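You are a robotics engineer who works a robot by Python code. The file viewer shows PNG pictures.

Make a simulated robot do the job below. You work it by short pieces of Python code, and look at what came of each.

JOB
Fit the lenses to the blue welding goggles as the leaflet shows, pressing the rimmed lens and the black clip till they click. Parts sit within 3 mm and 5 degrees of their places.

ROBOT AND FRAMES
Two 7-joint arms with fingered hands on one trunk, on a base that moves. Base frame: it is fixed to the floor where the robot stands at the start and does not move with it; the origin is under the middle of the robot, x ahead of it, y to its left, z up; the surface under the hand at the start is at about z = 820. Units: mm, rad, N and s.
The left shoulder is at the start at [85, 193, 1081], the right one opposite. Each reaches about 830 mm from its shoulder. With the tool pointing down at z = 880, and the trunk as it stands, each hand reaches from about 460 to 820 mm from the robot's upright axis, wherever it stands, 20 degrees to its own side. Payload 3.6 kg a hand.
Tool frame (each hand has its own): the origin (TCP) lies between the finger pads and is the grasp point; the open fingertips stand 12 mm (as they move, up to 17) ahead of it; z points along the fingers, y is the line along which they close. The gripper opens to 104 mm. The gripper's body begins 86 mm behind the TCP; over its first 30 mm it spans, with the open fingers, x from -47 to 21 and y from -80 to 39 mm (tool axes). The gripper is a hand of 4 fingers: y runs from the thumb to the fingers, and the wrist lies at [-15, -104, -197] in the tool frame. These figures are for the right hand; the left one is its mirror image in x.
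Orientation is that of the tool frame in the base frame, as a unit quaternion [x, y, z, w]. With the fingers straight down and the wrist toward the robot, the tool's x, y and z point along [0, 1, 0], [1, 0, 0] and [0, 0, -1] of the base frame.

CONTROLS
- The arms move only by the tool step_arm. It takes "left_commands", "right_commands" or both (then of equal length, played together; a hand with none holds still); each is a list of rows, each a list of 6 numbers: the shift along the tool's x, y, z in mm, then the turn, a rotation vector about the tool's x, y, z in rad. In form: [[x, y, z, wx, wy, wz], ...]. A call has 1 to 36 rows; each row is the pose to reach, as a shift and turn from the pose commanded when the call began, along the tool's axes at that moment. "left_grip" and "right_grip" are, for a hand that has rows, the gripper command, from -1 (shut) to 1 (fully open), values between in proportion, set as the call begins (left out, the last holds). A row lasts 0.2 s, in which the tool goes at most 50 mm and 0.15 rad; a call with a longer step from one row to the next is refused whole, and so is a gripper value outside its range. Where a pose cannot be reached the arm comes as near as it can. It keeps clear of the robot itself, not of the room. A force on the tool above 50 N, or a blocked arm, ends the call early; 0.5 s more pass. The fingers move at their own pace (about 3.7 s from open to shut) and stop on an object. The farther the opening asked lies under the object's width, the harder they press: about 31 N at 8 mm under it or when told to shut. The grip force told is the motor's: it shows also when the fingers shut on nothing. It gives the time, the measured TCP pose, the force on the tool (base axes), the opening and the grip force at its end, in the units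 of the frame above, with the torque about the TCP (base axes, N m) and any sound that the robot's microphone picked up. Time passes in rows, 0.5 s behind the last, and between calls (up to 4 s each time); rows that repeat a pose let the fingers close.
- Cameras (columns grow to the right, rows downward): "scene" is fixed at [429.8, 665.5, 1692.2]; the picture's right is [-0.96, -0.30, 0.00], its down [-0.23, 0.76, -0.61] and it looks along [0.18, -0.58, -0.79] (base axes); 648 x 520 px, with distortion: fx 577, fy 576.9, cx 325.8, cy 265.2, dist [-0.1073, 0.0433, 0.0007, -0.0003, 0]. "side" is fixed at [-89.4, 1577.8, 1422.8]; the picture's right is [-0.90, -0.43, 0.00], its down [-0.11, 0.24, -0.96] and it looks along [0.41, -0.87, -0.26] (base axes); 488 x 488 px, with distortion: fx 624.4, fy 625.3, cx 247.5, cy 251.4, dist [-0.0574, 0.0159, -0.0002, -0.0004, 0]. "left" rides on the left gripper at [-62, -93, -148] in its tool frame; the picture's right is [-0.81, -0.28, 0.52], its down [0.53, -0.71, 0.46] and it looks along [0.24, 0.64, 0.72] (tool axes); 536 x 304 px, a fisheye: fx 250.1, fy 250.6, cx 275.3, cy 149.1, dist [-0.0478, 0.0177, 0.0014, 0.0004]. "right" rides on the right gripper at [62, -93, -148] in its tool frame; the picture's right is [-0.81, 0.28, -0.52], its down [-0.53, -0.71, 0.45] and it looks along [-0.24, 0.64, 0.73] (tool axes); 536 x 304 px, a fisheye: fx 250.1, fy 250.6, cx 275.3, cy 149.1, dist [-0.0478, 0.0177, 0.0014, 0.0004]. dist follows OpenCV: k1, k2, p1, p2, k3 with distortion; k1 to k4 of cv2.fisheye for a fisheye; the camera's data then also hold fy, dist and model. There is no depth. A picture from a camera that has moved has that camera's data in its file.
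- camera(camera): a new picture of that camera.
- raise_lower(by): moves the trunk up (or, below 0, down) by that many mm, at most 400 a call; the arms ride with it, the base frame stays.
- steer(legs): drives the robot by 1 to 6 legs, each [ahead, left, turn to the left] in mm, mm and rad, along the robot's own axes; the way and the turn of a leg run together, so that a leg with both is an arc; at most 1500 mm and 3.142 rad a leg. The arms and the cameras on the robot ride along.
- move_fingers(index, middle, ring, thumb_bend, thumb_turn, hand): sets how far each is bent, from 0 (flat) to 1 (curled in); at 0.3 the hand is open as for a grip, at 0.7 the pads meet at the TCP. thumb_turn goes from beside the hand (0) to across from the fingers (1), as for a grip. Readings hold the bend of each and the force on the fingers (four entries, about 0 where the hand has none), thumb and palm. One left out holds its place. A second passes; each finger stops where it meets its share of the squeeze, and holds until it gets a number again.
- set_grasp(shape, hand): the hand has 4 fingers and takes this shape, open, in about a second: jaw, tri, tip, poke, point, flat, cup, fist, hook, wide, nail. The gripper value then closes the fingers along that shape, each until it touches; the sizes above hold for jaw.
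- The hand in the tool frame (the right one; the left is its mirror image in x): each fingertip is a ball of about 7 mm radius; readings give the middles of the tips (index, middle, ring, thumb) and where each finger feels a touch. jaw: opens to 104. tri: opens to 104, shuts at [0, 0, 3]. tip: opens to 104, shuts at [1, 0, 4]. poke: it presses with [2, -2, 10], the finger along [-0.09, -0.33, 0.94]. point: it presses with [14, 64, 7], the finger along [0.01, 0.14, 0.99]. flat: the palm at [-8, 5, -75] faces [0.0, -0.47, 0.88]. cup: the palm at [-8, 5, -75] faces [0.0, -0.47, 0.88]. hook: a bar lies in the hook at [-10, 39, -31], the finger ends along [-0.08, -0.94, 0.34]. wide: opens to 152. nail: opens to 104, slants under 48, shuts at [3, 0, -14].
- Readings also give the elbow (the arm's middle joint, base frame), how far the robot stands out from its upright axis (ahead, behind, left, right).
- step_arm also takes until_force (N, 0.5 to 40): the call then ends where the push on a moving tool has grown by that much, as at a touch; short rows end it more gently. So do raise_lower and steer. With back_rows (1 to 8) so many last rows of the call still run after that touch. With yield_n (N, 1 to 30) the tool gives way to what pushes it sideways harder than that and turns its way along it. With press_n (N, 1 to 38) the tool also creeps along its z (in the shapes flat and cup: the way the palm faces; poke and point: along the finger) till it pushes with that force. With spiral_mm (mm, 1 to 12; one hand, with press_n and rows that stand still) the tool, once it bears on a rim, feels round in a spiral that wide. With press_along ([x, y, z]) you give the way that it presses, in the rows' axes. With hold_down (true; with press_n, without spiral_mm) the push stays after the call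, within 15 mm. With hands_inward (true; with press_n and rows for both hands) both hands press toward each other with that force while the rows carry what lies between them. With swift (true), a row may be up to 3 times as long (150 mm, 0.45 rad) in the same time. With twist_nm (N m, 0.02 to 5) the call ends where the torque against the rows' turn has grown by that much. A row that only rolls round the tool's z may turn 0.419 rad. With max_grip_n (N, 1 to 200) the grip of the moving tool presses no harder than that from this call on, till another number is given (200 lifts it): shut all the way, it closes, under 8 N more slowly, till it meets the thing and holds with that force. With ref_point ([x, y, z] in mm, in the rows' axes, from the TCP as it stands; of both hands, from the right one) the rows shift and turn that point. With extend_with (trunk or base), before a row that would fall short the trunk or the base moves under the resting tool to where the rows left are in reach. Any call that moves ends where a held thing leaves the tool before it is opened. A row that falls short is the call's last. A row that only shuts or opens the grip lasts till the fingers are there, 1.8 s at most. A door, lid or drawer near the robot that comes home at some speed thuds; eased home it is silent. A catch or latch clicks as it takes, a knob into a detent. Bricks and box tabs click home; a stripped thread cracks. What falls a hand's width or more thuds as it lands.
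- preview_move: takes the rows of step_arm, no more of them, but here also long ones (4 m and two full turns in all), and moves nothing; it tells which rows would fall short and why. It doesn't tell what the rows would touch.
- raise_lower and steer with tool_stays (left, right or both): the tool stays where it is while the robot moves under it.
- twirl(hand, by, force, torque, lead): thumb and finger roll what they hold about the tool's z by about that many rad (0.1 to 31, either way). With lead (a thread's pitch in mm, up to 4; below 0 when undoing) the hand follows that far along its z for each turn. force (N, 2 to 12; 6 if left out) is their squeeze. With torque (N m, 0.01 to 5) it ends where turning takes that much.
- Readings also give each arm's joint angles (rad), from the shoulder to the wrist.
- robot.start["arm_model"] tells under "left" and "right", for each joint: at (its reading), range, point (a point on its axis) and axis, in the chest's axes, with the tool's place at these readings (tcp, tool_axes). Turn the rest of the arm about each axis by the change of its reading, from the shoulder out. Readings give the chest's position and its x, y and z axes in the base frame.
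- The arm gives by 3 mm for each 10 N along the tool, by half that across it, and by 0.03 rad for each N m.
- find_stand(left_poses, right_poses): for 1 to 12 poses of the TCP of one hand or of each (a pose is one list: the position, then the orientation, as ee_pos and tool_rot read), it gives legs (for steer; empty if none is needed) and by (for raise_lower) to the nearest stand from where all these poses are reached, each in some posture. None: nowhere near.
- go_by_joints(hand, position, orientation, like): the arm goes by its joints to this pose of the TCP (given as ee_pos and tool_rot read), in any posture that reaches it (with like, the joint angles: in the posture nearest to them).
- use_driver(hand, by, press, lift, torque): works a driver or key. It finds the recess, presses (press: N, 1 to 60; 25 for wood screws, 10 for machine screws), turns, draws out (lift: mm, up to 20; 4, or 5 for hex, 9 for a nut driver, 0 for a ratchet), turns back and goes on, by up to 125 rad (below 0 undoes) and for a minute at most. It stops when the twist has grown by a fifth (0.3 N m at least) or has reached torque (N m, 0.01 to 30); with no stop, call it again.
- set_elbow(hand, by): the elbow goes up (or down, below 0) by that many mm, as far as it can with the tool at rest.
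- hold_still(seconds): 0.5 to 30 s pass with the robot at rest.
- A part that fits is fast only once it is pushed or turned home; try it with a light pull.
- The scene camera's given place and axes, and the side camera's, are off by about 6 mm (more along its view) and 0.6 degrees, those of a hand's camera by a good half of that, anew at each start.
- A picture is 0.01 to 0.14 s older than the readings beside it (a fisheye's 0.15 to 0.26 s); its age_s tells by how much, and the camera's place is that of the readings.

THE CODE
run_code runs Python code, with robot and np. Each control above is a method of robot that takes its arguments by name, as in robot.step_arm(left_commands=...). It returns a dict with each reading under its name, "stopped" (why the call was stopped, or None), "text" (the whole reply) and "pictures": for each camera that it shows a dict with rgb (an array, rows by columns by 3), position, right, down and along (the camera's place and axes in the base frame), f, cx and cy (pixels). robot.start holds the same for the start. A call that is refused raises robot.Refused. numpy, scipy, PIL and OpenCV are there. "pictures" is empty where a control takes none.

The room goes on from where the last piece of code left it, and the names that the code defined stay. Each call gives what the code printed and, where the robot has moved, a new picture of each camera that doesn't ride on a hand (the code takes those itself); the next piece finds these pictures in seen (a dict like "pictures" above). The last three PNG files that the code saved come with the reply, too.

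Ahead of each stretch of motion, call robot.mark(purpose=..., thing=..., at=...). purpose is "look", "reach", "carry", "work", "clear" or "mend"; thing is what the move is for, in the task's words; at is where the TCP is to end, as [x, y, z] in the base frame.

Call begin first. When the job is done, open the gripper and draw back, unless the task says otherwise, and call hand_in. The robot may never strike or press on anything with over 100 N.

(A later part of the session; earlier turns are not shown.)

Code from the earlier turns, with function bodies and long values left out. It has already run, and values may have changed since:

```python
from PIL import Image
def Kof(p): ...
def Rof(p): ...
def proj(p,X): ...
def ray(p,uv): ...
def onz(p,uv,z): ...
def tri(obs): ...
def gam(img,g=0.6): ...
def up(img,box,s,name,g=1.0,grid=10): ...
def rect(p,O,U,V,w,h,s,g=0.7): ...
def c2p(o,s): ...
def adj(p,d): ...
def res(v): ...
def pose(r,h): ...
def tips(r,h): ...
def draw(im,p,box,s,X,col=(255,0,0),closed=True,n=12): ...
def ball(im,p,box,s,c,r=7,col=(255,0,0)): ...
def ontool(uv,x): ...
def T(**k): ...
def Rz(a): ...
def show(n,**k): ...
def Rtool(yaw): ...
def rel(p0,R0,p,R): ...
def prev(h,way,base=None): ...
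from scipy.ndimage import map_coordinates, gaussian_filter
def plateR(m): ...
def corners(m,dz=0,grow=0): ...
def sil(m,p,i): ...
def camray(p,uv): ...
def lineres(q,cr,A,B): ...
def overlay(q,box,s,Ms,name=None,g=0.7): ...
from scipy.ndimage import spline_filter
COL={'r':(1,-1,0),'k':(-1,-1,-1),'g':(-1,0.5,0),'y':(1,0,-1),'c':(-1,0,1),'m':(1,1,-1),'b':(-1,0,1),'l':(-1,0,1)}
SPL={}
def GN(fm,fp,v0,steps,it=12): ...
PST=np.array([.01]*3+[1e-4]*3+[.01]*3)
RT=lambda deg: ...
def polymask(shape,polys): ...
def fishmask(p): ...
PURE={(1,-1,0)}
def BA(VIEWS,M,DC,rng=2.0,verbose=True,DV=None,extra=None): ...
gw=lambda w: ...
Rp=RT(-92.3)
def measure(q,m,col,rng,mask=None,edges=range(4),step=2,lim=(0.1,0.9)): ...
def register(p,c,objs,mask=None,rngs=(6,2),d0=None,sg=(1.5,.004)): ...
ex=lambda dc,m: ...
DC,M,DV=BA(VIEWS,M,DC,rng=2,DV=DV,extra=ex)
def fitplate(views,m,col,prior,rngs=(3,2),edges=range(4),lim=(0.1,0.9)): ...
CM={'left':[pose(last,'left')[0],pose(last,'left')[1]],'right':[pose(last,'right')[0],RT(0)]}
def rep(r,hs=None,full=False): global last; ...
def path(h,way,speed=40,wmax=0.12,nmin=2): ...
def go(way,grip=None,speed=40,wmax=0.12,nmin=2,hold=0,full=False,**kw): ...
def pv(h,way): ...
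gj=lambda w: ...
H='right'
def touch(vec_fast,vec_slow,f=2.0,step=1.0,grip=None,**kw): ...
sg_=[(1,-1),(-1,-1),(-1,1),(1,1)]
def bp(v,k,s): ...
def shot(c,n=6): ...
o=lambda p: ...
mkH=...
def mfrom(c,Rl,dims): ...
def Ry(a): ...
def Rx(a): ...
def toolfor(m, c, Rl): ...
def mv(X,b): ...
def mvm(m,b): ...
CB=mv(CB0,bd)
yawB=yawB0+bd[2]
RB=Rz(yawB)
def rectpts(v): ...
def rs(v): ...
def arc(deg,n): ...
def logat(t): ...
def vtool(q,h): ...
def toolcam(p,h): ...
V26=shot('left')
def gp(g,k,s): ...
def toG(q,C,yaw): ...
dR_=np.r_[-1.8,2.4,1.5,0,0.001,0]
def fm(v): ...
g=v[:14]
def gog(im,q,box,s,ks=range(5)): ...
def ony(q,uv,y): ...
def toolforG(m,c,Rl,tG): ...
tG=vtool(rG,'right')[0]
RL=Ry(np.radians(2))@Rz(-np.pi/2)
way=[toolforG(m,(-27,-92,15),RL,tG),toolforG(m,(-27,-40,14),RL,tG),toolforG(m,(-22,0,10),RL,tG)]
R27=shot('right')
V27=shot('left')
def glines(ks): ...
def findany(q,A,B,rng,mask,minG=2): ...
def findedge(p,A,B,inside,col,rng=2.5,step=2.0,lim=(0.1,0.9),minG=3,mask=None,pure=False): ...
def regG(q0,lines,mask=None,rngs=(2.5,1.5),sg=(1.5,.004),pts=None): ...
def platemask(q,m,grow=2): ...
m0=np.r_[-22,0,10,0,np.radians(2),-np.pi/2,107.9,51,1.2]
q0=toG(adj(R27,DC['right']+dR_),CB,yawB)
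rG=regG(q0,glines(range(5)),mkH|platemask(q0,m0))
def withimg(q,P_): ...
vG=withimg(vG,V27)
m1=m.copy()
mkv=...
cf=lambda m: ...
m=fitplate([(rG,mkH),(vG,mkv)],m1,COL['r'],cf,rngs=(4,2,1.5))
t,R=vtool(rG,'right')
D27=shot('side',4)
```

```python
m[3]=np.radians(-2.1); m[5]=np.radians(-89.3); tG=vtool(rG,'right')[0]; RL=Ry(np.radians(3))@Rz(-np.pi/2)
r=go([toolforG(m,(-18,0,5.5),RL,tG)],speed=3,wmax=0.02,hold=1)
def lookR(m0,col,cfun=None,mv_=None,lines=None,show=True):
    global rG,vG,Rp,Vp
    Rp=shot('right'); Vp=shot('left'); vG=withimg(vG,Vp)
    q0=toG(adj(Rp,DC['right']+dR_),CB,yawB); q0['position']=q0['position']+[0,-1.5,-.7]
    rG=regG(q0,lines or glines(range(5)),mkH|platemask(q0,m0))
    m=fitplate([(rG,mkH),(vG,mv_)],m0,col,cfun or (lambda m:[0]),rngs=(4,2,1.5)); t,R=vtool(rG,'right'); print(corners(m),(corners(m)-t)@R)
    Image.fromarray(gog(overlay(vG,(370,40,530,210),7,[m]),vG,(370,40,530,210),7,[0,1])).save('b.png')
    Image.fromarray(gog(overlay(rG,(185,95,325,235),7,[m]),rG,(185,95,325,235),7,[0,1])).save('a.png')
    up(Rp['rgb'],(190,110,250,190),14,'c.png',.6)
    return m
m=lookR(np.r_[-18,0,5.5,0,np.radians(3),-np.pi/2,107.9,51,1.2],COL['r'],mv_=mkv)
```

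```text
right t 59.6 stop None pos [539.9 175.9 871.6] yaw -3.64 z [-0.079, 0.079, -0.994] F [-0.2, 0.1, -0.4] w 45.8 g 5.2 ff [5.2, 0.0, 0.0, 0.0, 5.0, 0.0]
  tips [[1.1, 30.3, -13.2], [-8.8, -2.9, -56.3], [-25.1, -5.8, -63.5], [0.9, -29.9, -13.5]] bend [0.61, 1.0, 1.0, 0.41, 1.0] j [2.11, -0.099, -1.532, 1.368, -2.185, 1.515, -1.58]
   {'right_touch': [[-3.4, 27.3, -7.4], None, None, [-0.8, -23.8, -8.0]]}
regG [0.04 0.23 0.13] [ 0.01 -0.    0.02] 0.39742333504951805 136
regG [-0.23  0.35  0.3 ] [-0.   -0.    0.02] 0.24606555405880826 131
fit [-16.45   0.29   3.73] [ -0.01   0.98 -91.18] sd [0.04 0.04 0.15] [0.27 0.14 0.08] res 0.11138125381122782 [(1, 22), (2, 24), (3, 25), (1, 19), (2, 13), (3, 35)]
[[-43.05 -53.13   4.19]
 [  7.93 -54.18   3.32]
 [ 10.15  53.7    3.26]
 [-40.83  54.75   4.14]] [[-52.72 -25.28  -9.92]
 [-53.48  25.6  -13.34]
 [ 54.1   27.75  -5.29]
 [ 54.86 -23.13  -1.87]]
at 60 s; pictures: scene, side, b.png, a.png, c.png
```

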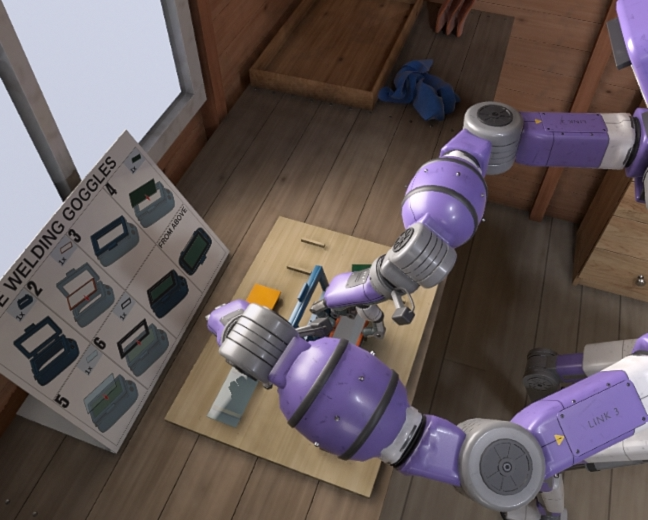

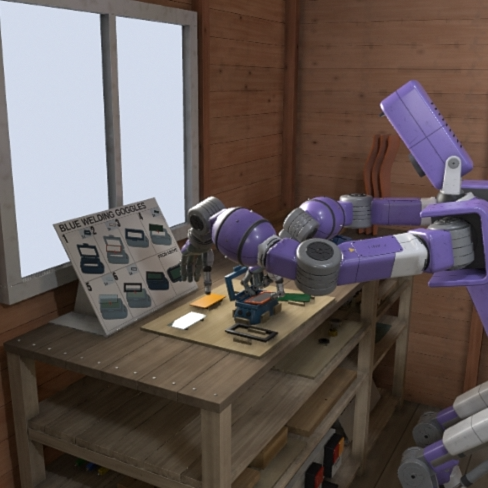

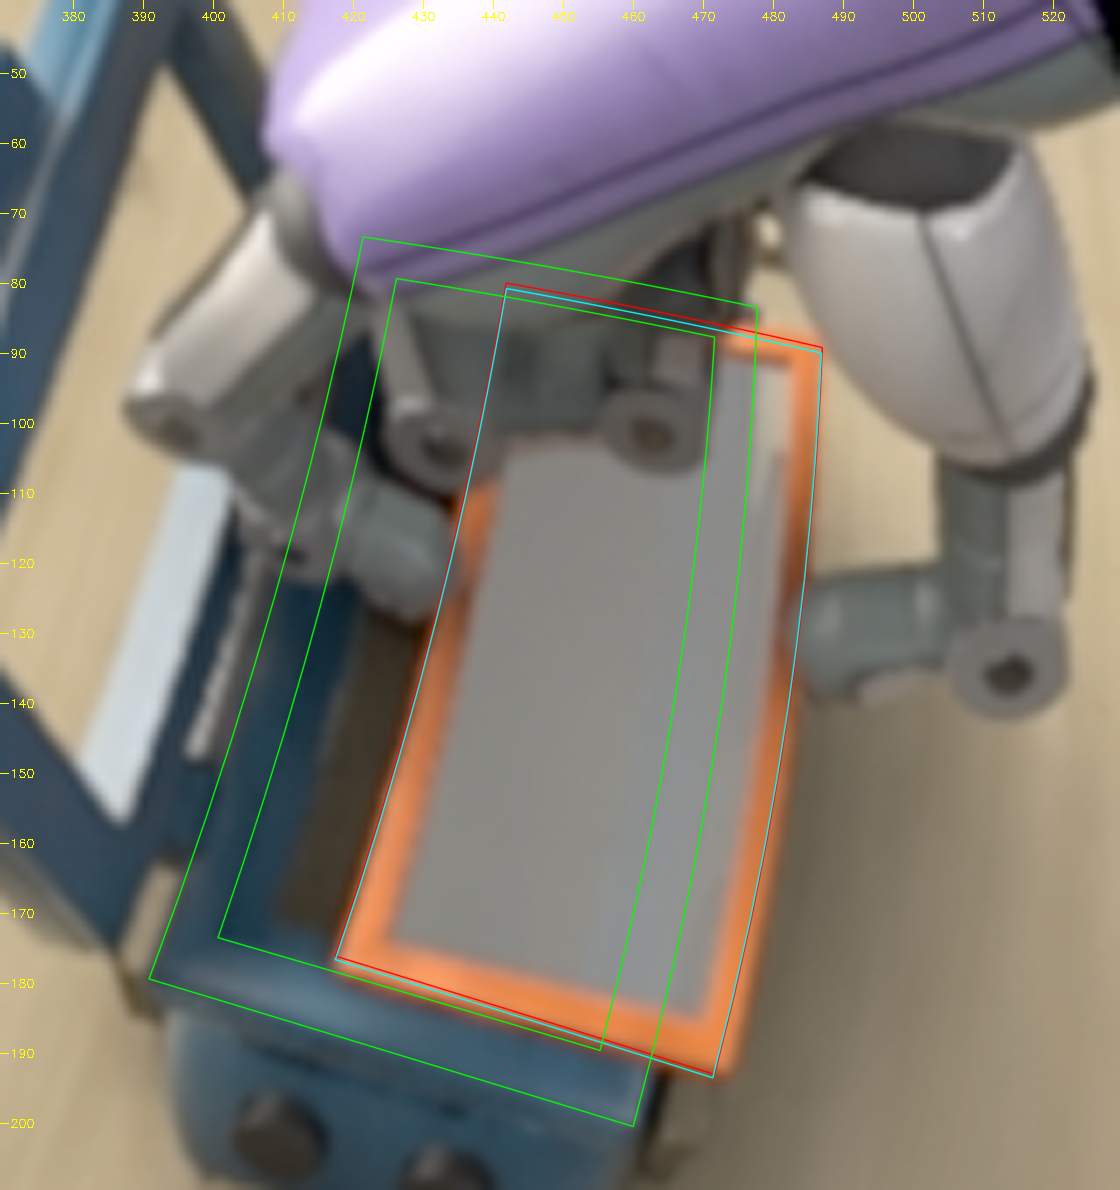

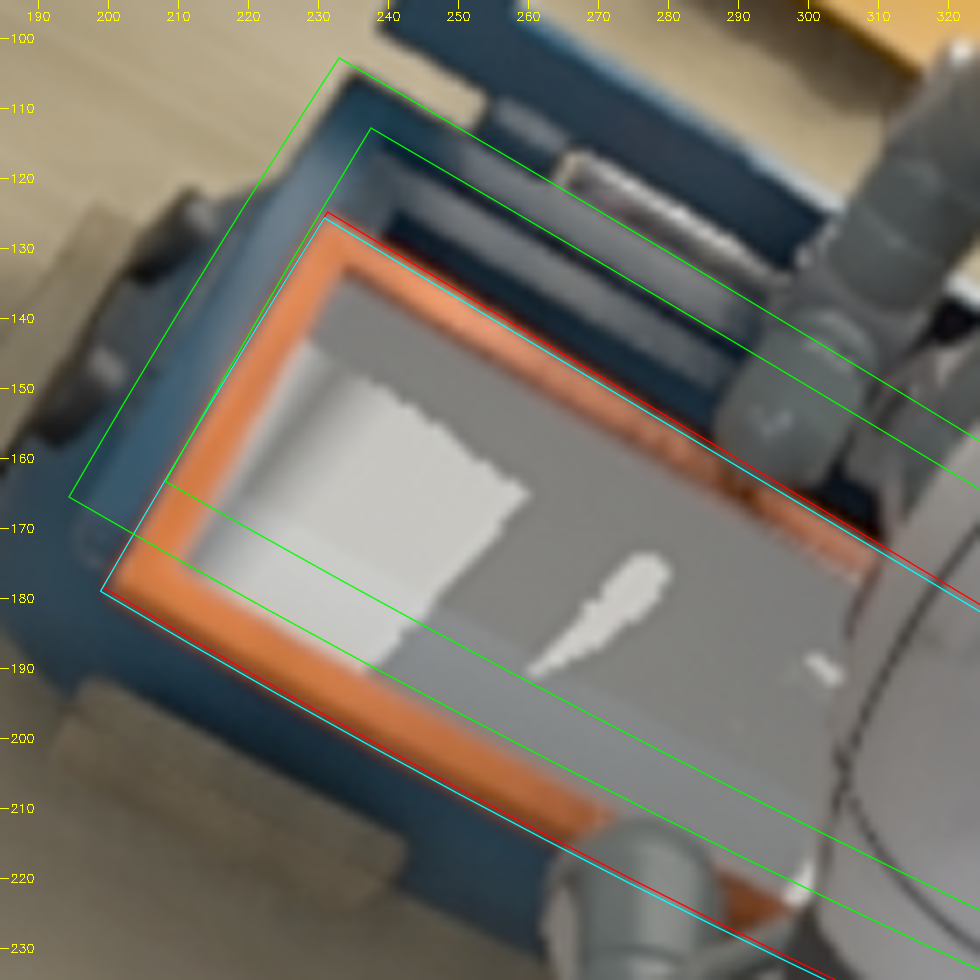

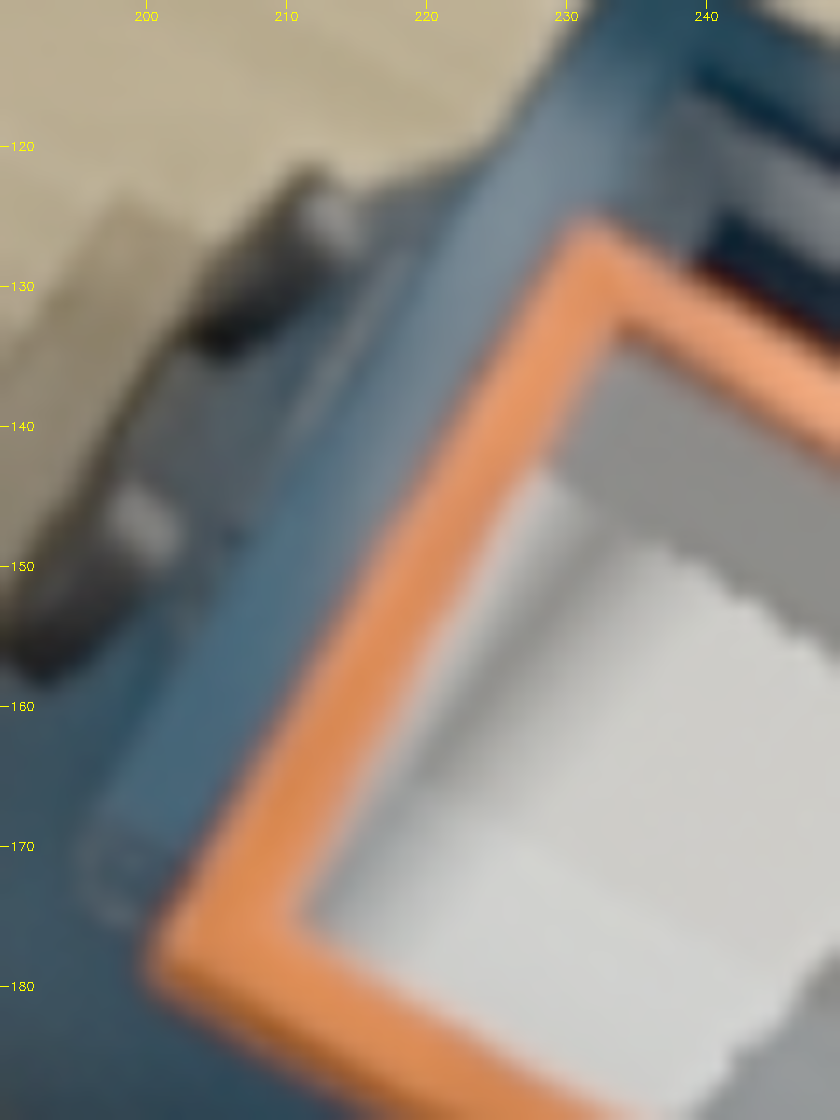

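```python
def lookR(m0,col,cfun=None,mv_=None,l1=None,l2=None,new=True,pts=None):
    global rG,vG,Rp,Vp
    if new: Rp=shot('right'); Vp=shot('left'); vG=withimg(vG,Vp)
    q0=toG(adj(Rp,DC['right']+dR_),CB,yawB); mk=mkH|platemask(q0,m0,3)
    q1=regG(q0,l1 or glines([3,4])+glines([0])[2:3],mk,rngs=(6,3),sg=(4,.005),pts=pts)
    rG=regG(q1,l2 or glines(range(5)),mk,rngs=(1.5,),sg=(3,.004))
    m=fitplate([(rG,mkH),(vG,mv_)],m0,col,cfun or (lambda m:[0]),rngs=(4,2,1.5)); t,R=vtool(rG,'right'); print(corners(m),(corners(m)-t)@R)
    Image.fromarray(gog(overlay(vG,(370,40,530,210),7,[m]),vG,(370,40,530,210),7,[0,1])).save('b.png')
    Image.fromarray(gog(overlay(rG,(185,75,325,235),7,[m]),rG,(185,75,325,235),7,[0,1,3,4])).save('a.png')
    return m
m=lookR(np.r_[-18,1.5,5.5,0,np.radians(3),-np.pi/2,107.9,51,1.2],COL['r'],mv_=mkv,new=False,cfun=lambda m:(proj(vG,corners(m)[0])[0]-[487.3,87.3])/0.15)
```

```text
regG [ 1.15  0.78 -1.28] [ 0.   -0.   -0.02] 0.2051702831789672 115
regG [ 1.19  0.78 -1.26] [ 0.   -0.01 -0.01] 0.17777377530074534 114
regG [-1.25  0.02  0.81] [-0.02  0.   -0.  ] 0.2649625827927372 158
fit [-16.91   2.06   6.21] [ -0.39   2.94 -90.07] sd [0.04 0.03 0.09] [0.15 0.16 0.07] res 0.19806658367780142 [(1, 22), (2, 24), (3, 26), (1, 20), (2, 22), (3, 40)]
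[[-42.43 -51.85   7.89]
 [  8.5  -51.93   5.28]
 [  8.61  55.97   4.53]
 [-42.32  56.04   7.14]] [[-53.06 -25.13 -13.7 ]
 [-52.99  25.84 -15.33]
 [ 54.54  25.99  -6.47]
 [ 54.48 -24.99  -4.84]]
at 60 s; pictures: b.png, a.png
```

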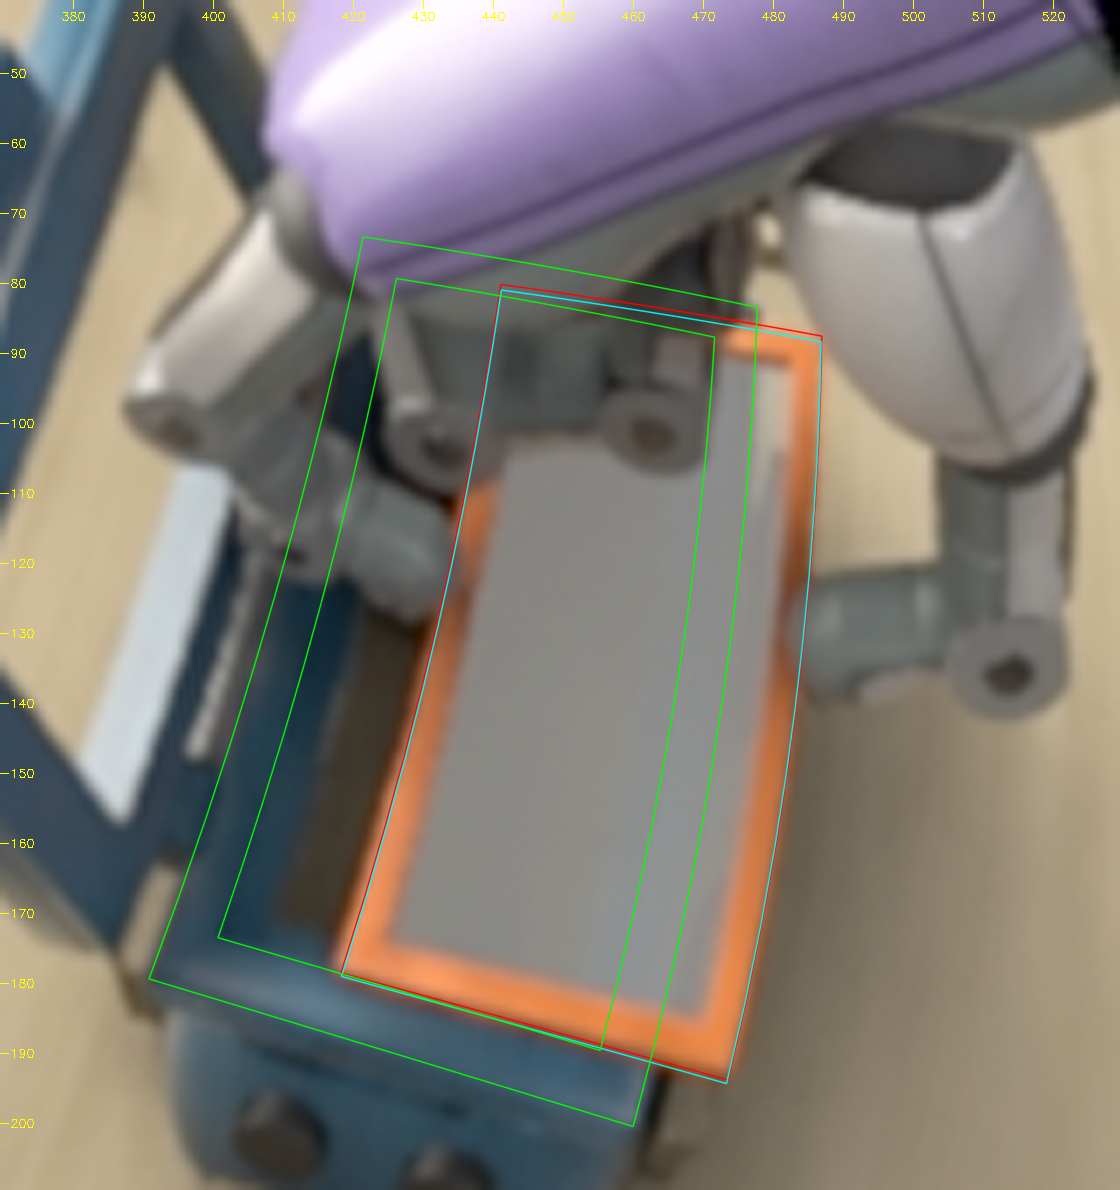

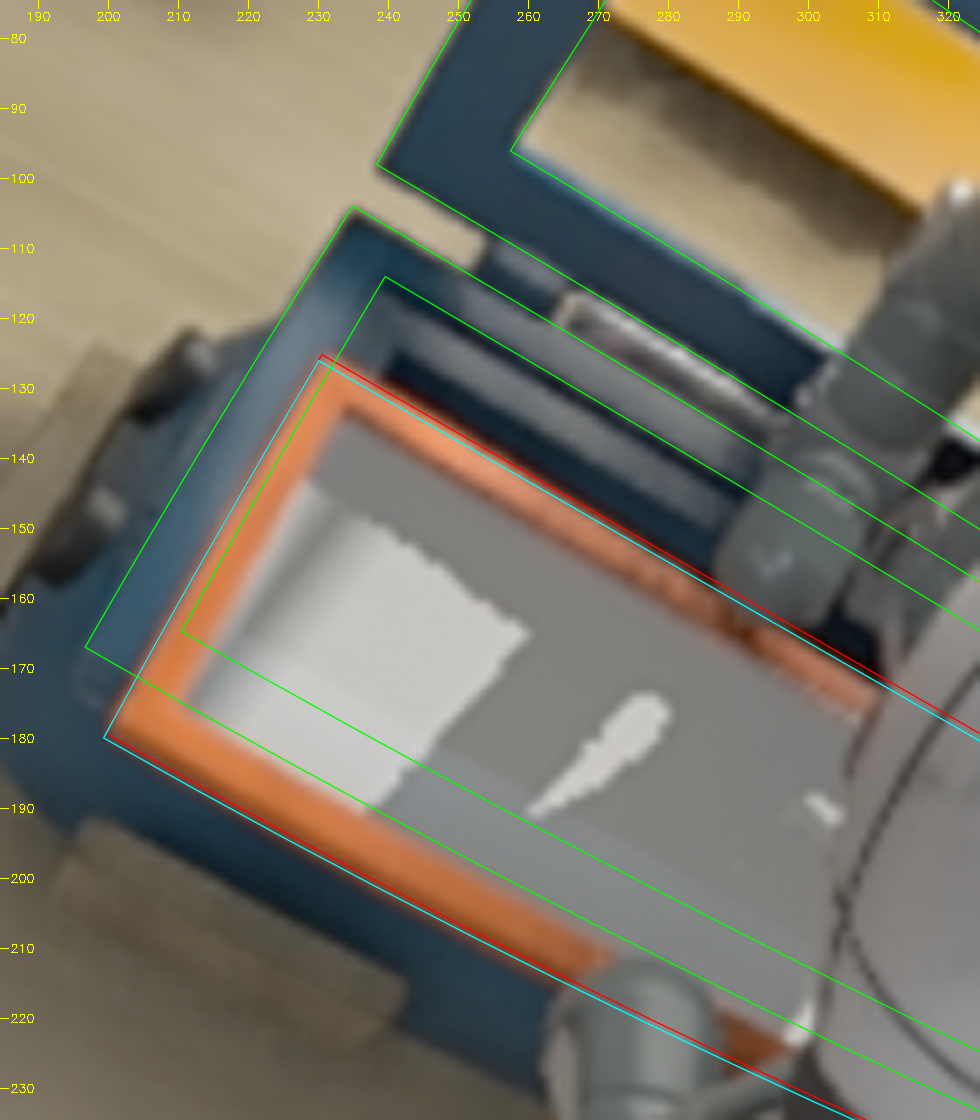

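```python
def nudge(d,**kw): return go([(CM[H][0]+RB@np.array(d,float),CM[H][1])],speed=3,hold=1,**kw)
r=nudge([-0.5,-1.9,-0.3])
m1=m.copy(); m1[:3]+=[-.5,-1.9,-.3]
m=lookR(m1,COL['r'],mv_=mkv,cfun=lambda m:(m[3:5]-m1[3:5])/0.002)
```

```text
right t 60.3 stop None pos [539.2 174.1 872.1] yaw -3.64 z [-0.078, 0.08, -0.994] F [-0.2, 0.1, -0.1] w 45.8 g 5.2 ff [5.3, 0.0, 0.0, 0.1, 4.9, 0.0]
  tips [[1.1, 30.3, -13.2], [-8.8, -2.9, -56.3], [-25.1, -5.8, -63.5], [0.9, -29.9, -13.5]] bend [0.61, 1.0, 1.0, 0.41, 1.0] j [2.108, -0.091, -1.534, 1.381, -2.189, 1.515, -1.574]
   {'right_touch': [[-3.1, 27.2, -6.8], None, None, [-1.6, -23.5, -8.4]]}
regG [ 2.17  1.23 -1.68] [ 0.05 -0.01 -0.1 ] 0.20127251193555487 120
regG [ 2.24  1.31 -1.72] [ 0.03 -0.02 -0.04] 0.195918666283578 118
regG [-1.16 -0.06  0.73] [-0.    0.   -0.03] 0.2207057404208268 160
fit [-16.85   0.57   5.11] [ -0.3    2.87 -89.95] sd [0.04 0.03 0.11] [0.11 0.1  0.07] res 0.19764353790843445 [(1, 22), (2, 24), (3, 25), (1, 20), (2, 22), (3, 41)]
[[-42.27 -53.39   6.67]
 [  8.67 -53.36   4.12]
 [  8.56  54.54   3.55]
 [-42.38  54.5    6.1 ]] [[-53.03 -24.88 -13.13]
 [-52.93  26.1  -14.84]
 [ 54.61  26.18  -6.  ]
 [ 54.51 -24.79  -4.28]]
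at 60 s; pictures: scene, side, b.png, a.png
```

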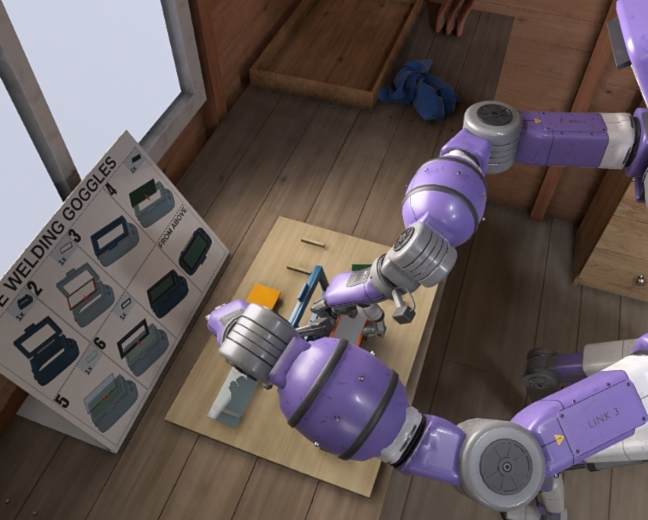

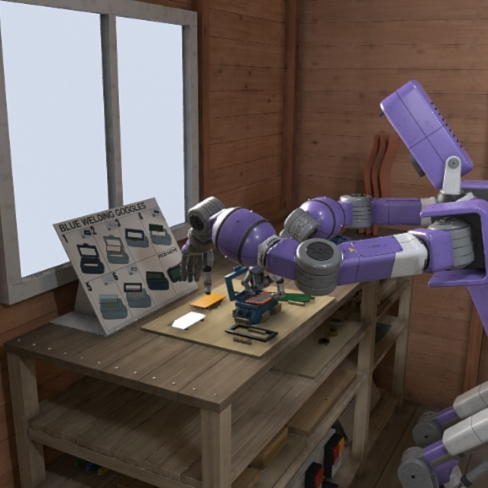

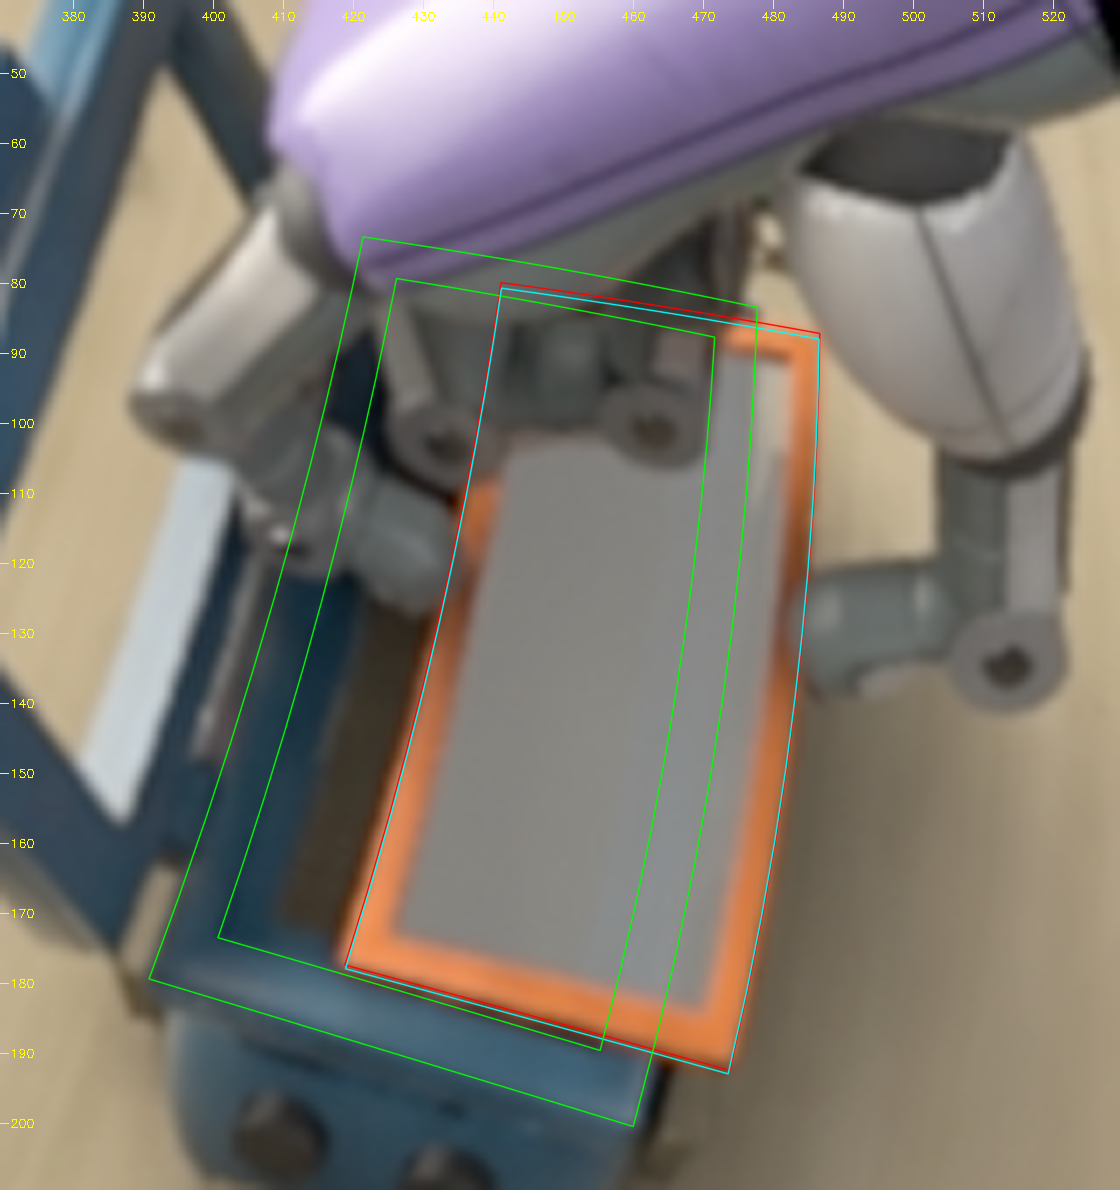

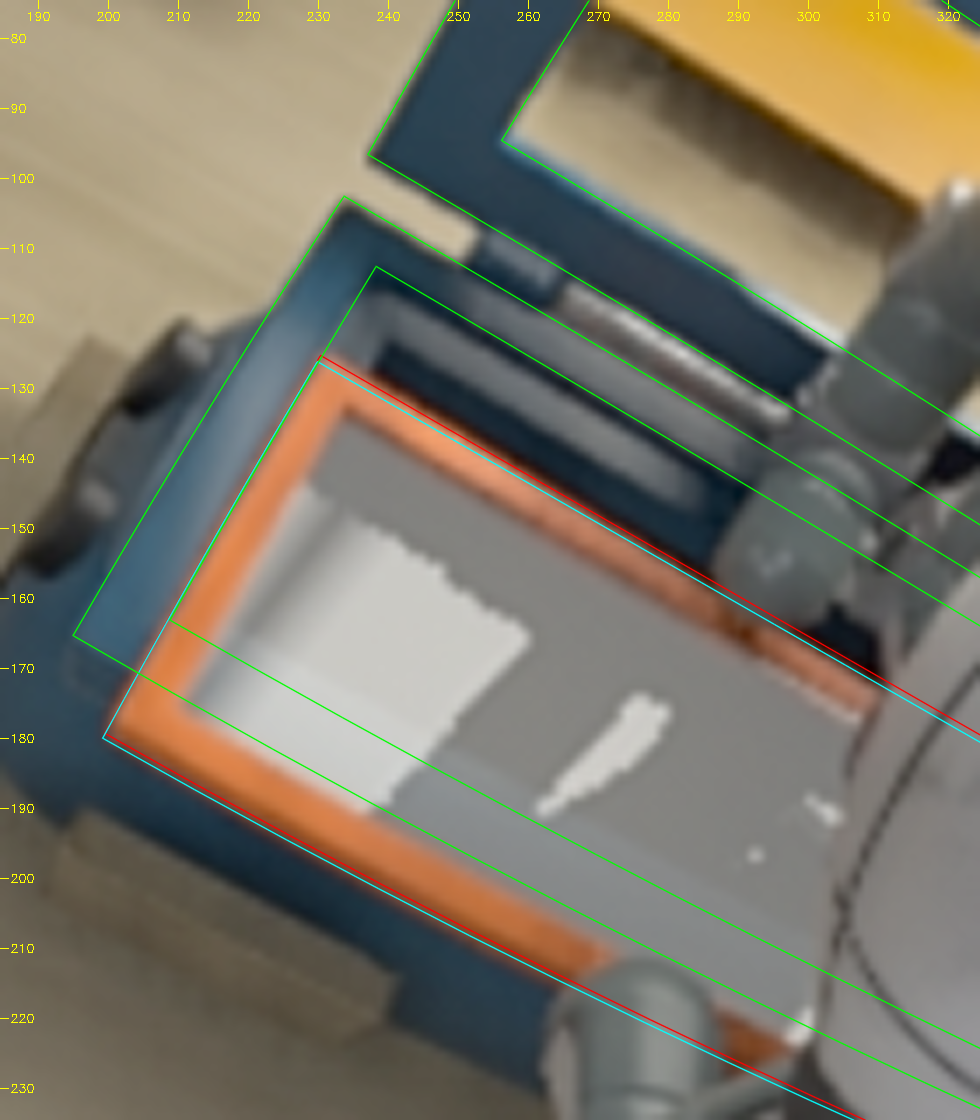

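```python
import inspect
import dis
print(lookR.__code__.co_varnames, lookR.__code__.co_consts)
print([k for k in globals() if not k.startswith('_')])
pr=shot('right',4); pl=shot('left',4)
Image.fromarray(pr['rgb']).resize((1608,912),Image.BICUBIC).save('a.png')
Image.fromarray(pl['rgb']).resize((1608,912),Image.BICUBIC).save('b.png')
ps=shot('scene',4)
Image.fromarray(ps['rgb']).resize((1296,1040),Image.BICUBIC).save('c.png')
```

```text
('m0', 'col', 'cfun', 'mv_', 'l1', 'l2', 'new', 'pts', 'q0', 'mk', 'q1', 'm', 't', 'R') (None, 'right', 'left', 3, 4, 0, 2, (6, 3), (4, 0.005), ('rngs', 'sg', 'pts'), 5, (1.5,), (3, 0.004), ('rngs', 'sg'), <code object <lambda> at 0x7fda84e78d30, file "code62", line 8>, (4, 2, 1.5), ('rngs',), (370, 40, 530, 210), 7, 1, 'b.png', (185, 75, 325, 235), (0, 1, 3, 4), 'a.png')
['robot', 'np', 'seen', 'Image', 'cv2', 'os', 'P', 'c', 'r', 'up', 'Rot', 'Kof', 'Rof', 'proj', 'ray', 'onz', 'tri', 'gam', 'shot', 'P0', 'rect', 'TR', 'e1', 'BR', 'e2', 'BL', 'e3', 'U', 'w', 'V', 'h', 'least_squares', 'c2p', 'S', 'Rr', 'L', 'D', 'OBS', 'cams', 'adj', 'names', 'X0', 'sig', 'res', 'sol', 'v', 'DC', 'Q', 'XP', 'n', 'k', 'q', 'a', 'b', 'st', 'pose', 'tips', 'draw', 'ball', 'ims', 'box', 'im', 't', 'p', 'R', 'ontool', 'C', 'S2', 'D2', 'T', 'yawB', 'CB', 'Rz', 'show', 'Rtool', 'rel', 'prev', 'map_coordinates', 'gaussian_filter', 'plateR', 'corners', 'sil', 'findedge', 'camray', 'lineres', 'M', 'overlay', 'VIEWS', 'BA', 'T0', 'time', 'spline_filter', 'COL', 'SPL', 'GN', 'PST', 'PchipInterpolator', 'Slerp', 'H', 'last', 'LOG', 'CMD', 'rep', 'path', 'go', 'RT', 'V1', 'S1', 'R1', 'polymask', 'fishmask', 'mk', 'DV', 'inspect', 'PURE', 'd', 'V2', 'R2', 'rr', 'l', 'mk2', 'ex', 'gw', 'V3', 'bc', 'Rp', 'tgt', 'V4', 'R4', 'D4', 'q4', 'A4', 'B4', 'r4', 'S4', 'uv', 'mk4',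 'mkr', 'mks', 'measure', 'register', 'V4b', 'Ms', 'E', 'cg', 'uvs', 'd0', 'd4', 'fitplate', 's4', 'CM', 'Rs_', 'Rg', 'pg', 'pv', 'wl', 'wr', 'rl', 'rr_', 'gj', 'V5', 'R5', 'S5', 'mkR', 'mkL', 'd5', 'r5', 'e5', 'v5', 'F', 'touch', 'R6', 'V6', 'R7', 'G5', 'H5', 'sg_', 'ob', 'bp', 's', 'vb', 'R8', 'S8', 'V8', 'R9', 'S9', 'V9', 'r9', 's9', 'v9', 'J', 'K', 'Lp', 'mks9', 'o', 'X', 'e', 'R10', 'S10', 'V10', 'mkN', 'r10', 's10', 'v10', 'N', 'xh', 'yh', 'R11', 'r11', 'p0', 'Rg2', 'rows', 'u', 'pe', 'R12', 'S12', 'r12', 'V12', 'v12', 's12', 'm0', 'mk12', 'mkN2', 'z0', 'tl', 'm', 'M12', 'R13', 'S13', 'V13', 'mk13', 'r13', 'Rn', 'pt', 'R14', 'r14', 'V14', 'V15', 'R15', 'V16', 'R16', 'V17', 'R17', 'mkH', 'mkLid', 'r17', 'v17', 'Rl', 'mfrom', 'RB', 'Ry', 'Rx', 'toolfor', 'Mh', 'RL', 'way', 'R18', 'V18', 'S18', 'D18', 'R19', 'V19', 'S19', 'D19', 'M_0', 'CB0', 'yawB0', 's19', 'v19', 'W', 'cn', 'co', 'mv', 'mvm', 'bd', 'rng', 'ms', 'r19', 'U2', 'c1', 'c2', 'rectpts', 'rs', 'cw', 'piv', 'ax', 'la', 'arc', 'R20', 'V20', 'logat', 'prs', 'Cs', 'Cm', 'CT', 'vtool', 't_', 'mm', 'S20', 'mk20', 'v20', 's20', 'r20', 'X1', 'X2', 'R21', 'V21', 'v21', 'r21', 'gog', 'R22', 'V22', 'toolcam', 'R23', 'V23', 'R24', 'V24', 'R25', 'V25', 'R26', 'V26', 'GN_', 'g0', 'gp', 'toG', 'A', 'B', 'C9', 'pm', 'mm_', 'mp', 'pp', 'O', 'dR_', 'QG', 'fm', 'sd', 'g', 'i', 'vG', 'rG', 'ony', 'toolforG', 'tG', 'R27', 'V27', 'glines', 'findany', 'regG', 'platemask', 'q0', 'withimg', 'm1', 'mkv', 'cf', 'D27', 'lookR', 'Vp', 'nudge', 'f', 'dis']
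at 60 s; pictures: a.png, b.png, c.png
```

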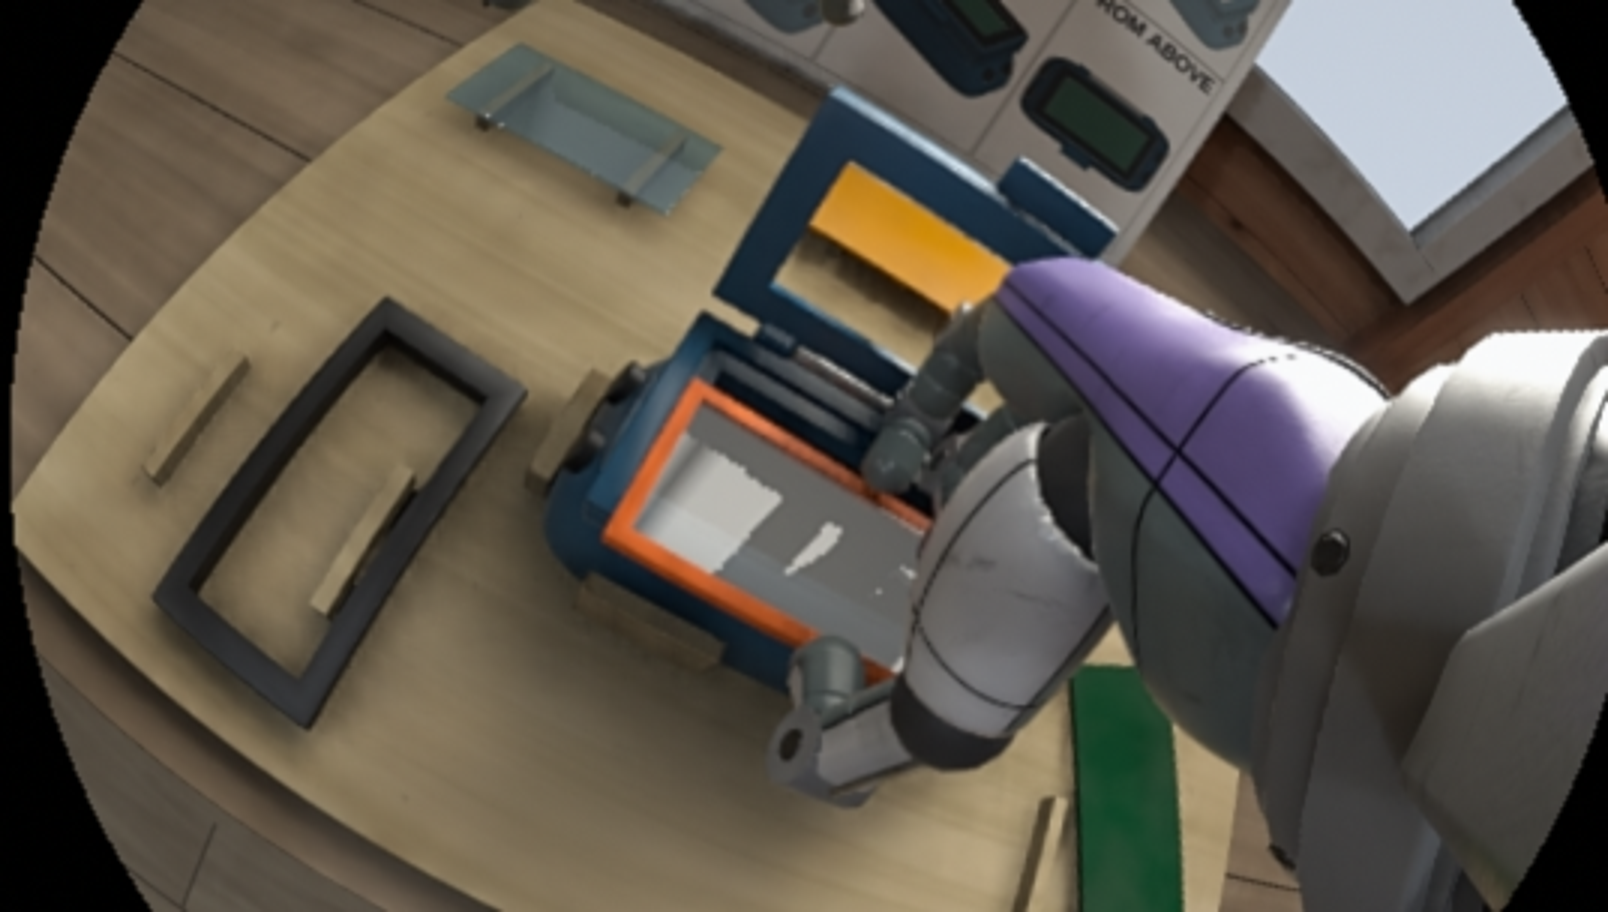

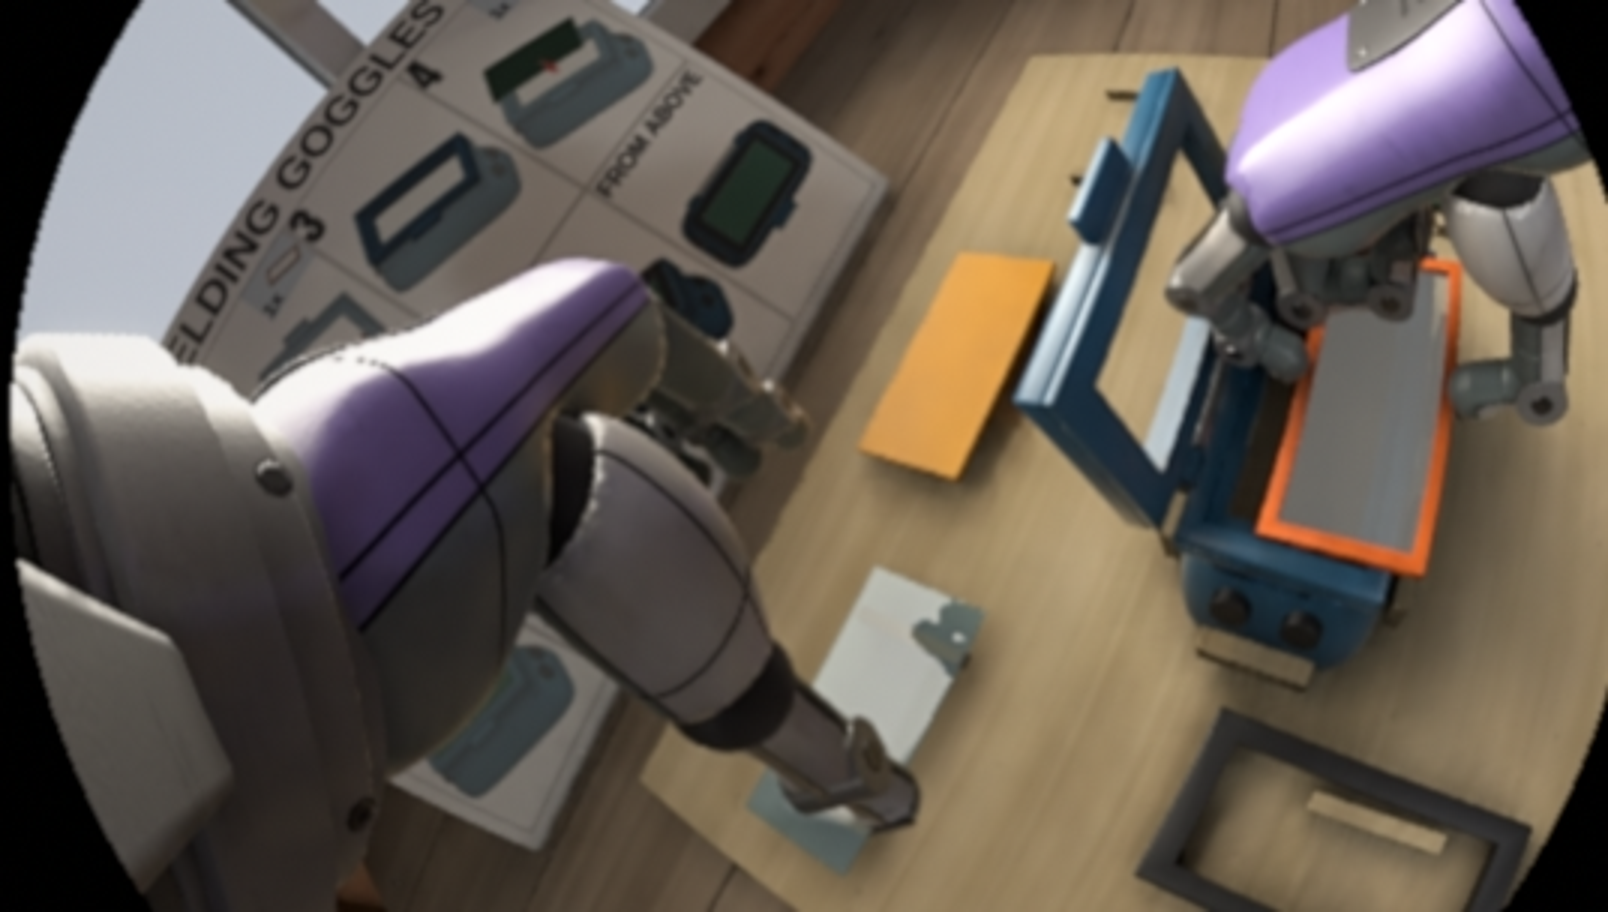

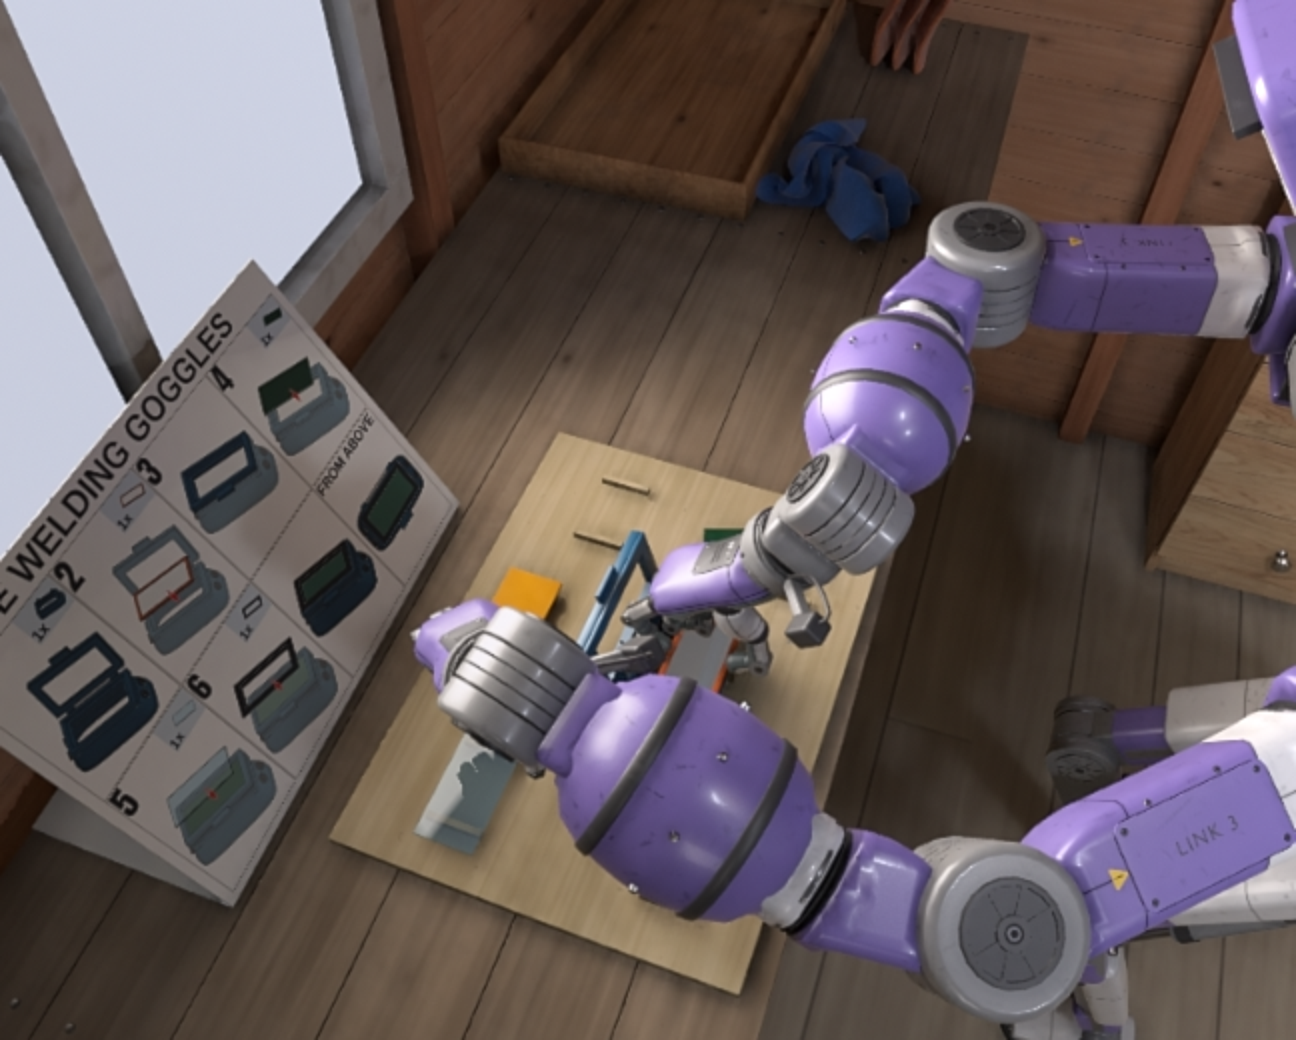

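```python
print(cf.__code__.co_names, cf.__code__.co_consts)
print(m)
robot.mark(purpose="carry",thing="rimmed lens",at=[539.2,173.6,870.0])
p0,R0=CM['right']
d=RB@np.array([0,-0.5,0.0]); 
rows=[]
for dG in ([0,-0.5,-0.3],[0,-0.5,-1.0],[0,-0.5,-1.6],[0,-0.5,-2.2],[0,-0.5,-2.2]):
    rows.append(np.r_[R0.T@(RB@np.array(dG)),0,0,0].tolist())
r=robot.step_arm(right_commands=rows,until_force=2.0)
if r['stopped'] is None: CM['right']=[p0+RB@np.array([0,-0.5,-2.2]),R0]
else: CM['right']=[pose(r,'right')[0],R0]
rep(r); print(r['text'])
```

```text
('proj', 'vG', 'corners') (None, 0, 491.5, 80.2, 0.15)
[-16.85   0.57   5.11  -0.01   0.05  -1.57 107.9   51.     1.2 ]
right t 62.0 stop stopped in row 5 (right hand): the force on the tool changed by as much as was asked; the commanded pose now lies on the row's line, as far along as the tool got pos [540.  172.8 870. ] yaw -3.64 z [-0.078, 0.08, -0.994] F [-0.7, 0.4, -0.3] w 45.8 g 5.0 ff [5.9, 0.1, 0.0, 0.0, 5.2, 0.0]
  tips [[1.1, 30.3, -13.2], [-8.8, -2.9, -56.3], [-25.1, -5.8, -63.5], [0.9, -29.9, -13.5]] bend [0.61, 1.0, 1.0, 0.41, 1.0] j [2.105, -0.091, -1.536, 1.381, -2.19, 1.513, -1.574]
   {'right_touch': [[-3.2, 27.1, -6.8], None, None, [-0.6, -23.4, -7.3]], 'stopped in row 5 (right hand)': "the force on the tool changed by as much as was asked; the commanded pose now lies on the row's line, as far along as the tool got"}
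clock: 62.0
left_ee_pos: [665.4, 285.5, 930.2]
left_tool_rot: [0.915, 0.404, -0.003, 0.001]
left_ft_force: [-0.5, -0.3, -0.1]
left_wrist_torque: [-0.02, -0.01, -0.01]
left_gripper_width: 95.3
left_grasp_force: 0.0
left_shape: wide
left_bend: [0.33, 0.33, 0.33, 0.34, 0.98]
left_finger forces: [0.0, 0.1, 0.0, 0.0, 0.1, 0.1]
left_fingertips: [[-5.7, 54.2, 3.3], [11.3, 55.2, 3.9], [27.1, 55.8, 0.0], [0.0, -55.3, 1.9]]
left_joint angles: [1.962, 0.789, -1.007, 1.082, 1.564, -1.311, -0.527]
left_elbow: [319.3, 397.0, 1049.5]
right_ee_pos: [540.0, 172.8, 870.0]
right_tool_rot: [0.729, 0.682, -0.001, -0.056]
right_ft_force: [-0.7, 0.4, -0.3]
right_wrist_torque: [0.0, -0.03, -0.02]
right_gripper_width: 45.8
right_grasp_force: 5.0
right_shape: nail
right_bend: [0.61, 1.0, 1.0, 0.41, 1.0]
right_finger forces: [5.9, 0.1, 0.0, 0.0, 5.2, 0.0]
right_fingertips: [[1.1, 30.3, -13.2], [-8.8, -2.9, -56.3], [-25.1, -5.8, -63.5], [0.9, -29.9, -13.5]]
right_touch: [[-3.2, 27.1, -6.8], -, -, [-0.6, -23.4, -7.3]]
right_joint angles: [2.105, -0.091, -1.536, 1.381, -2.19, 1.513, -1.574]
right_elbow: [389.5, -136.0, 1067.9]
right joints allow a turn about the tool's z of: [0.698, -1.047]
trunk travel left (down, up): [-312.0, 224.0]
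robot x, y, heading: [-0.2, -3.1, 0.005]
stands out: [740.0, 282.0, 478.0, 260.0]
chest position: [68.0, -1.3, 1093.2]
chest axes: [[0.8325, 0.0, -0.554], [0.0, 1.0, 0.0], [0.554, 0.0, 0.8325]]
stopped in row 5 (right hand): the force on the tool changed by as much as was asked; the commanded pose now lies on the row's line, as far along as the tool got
at 62 s; pictures: scene, side
```

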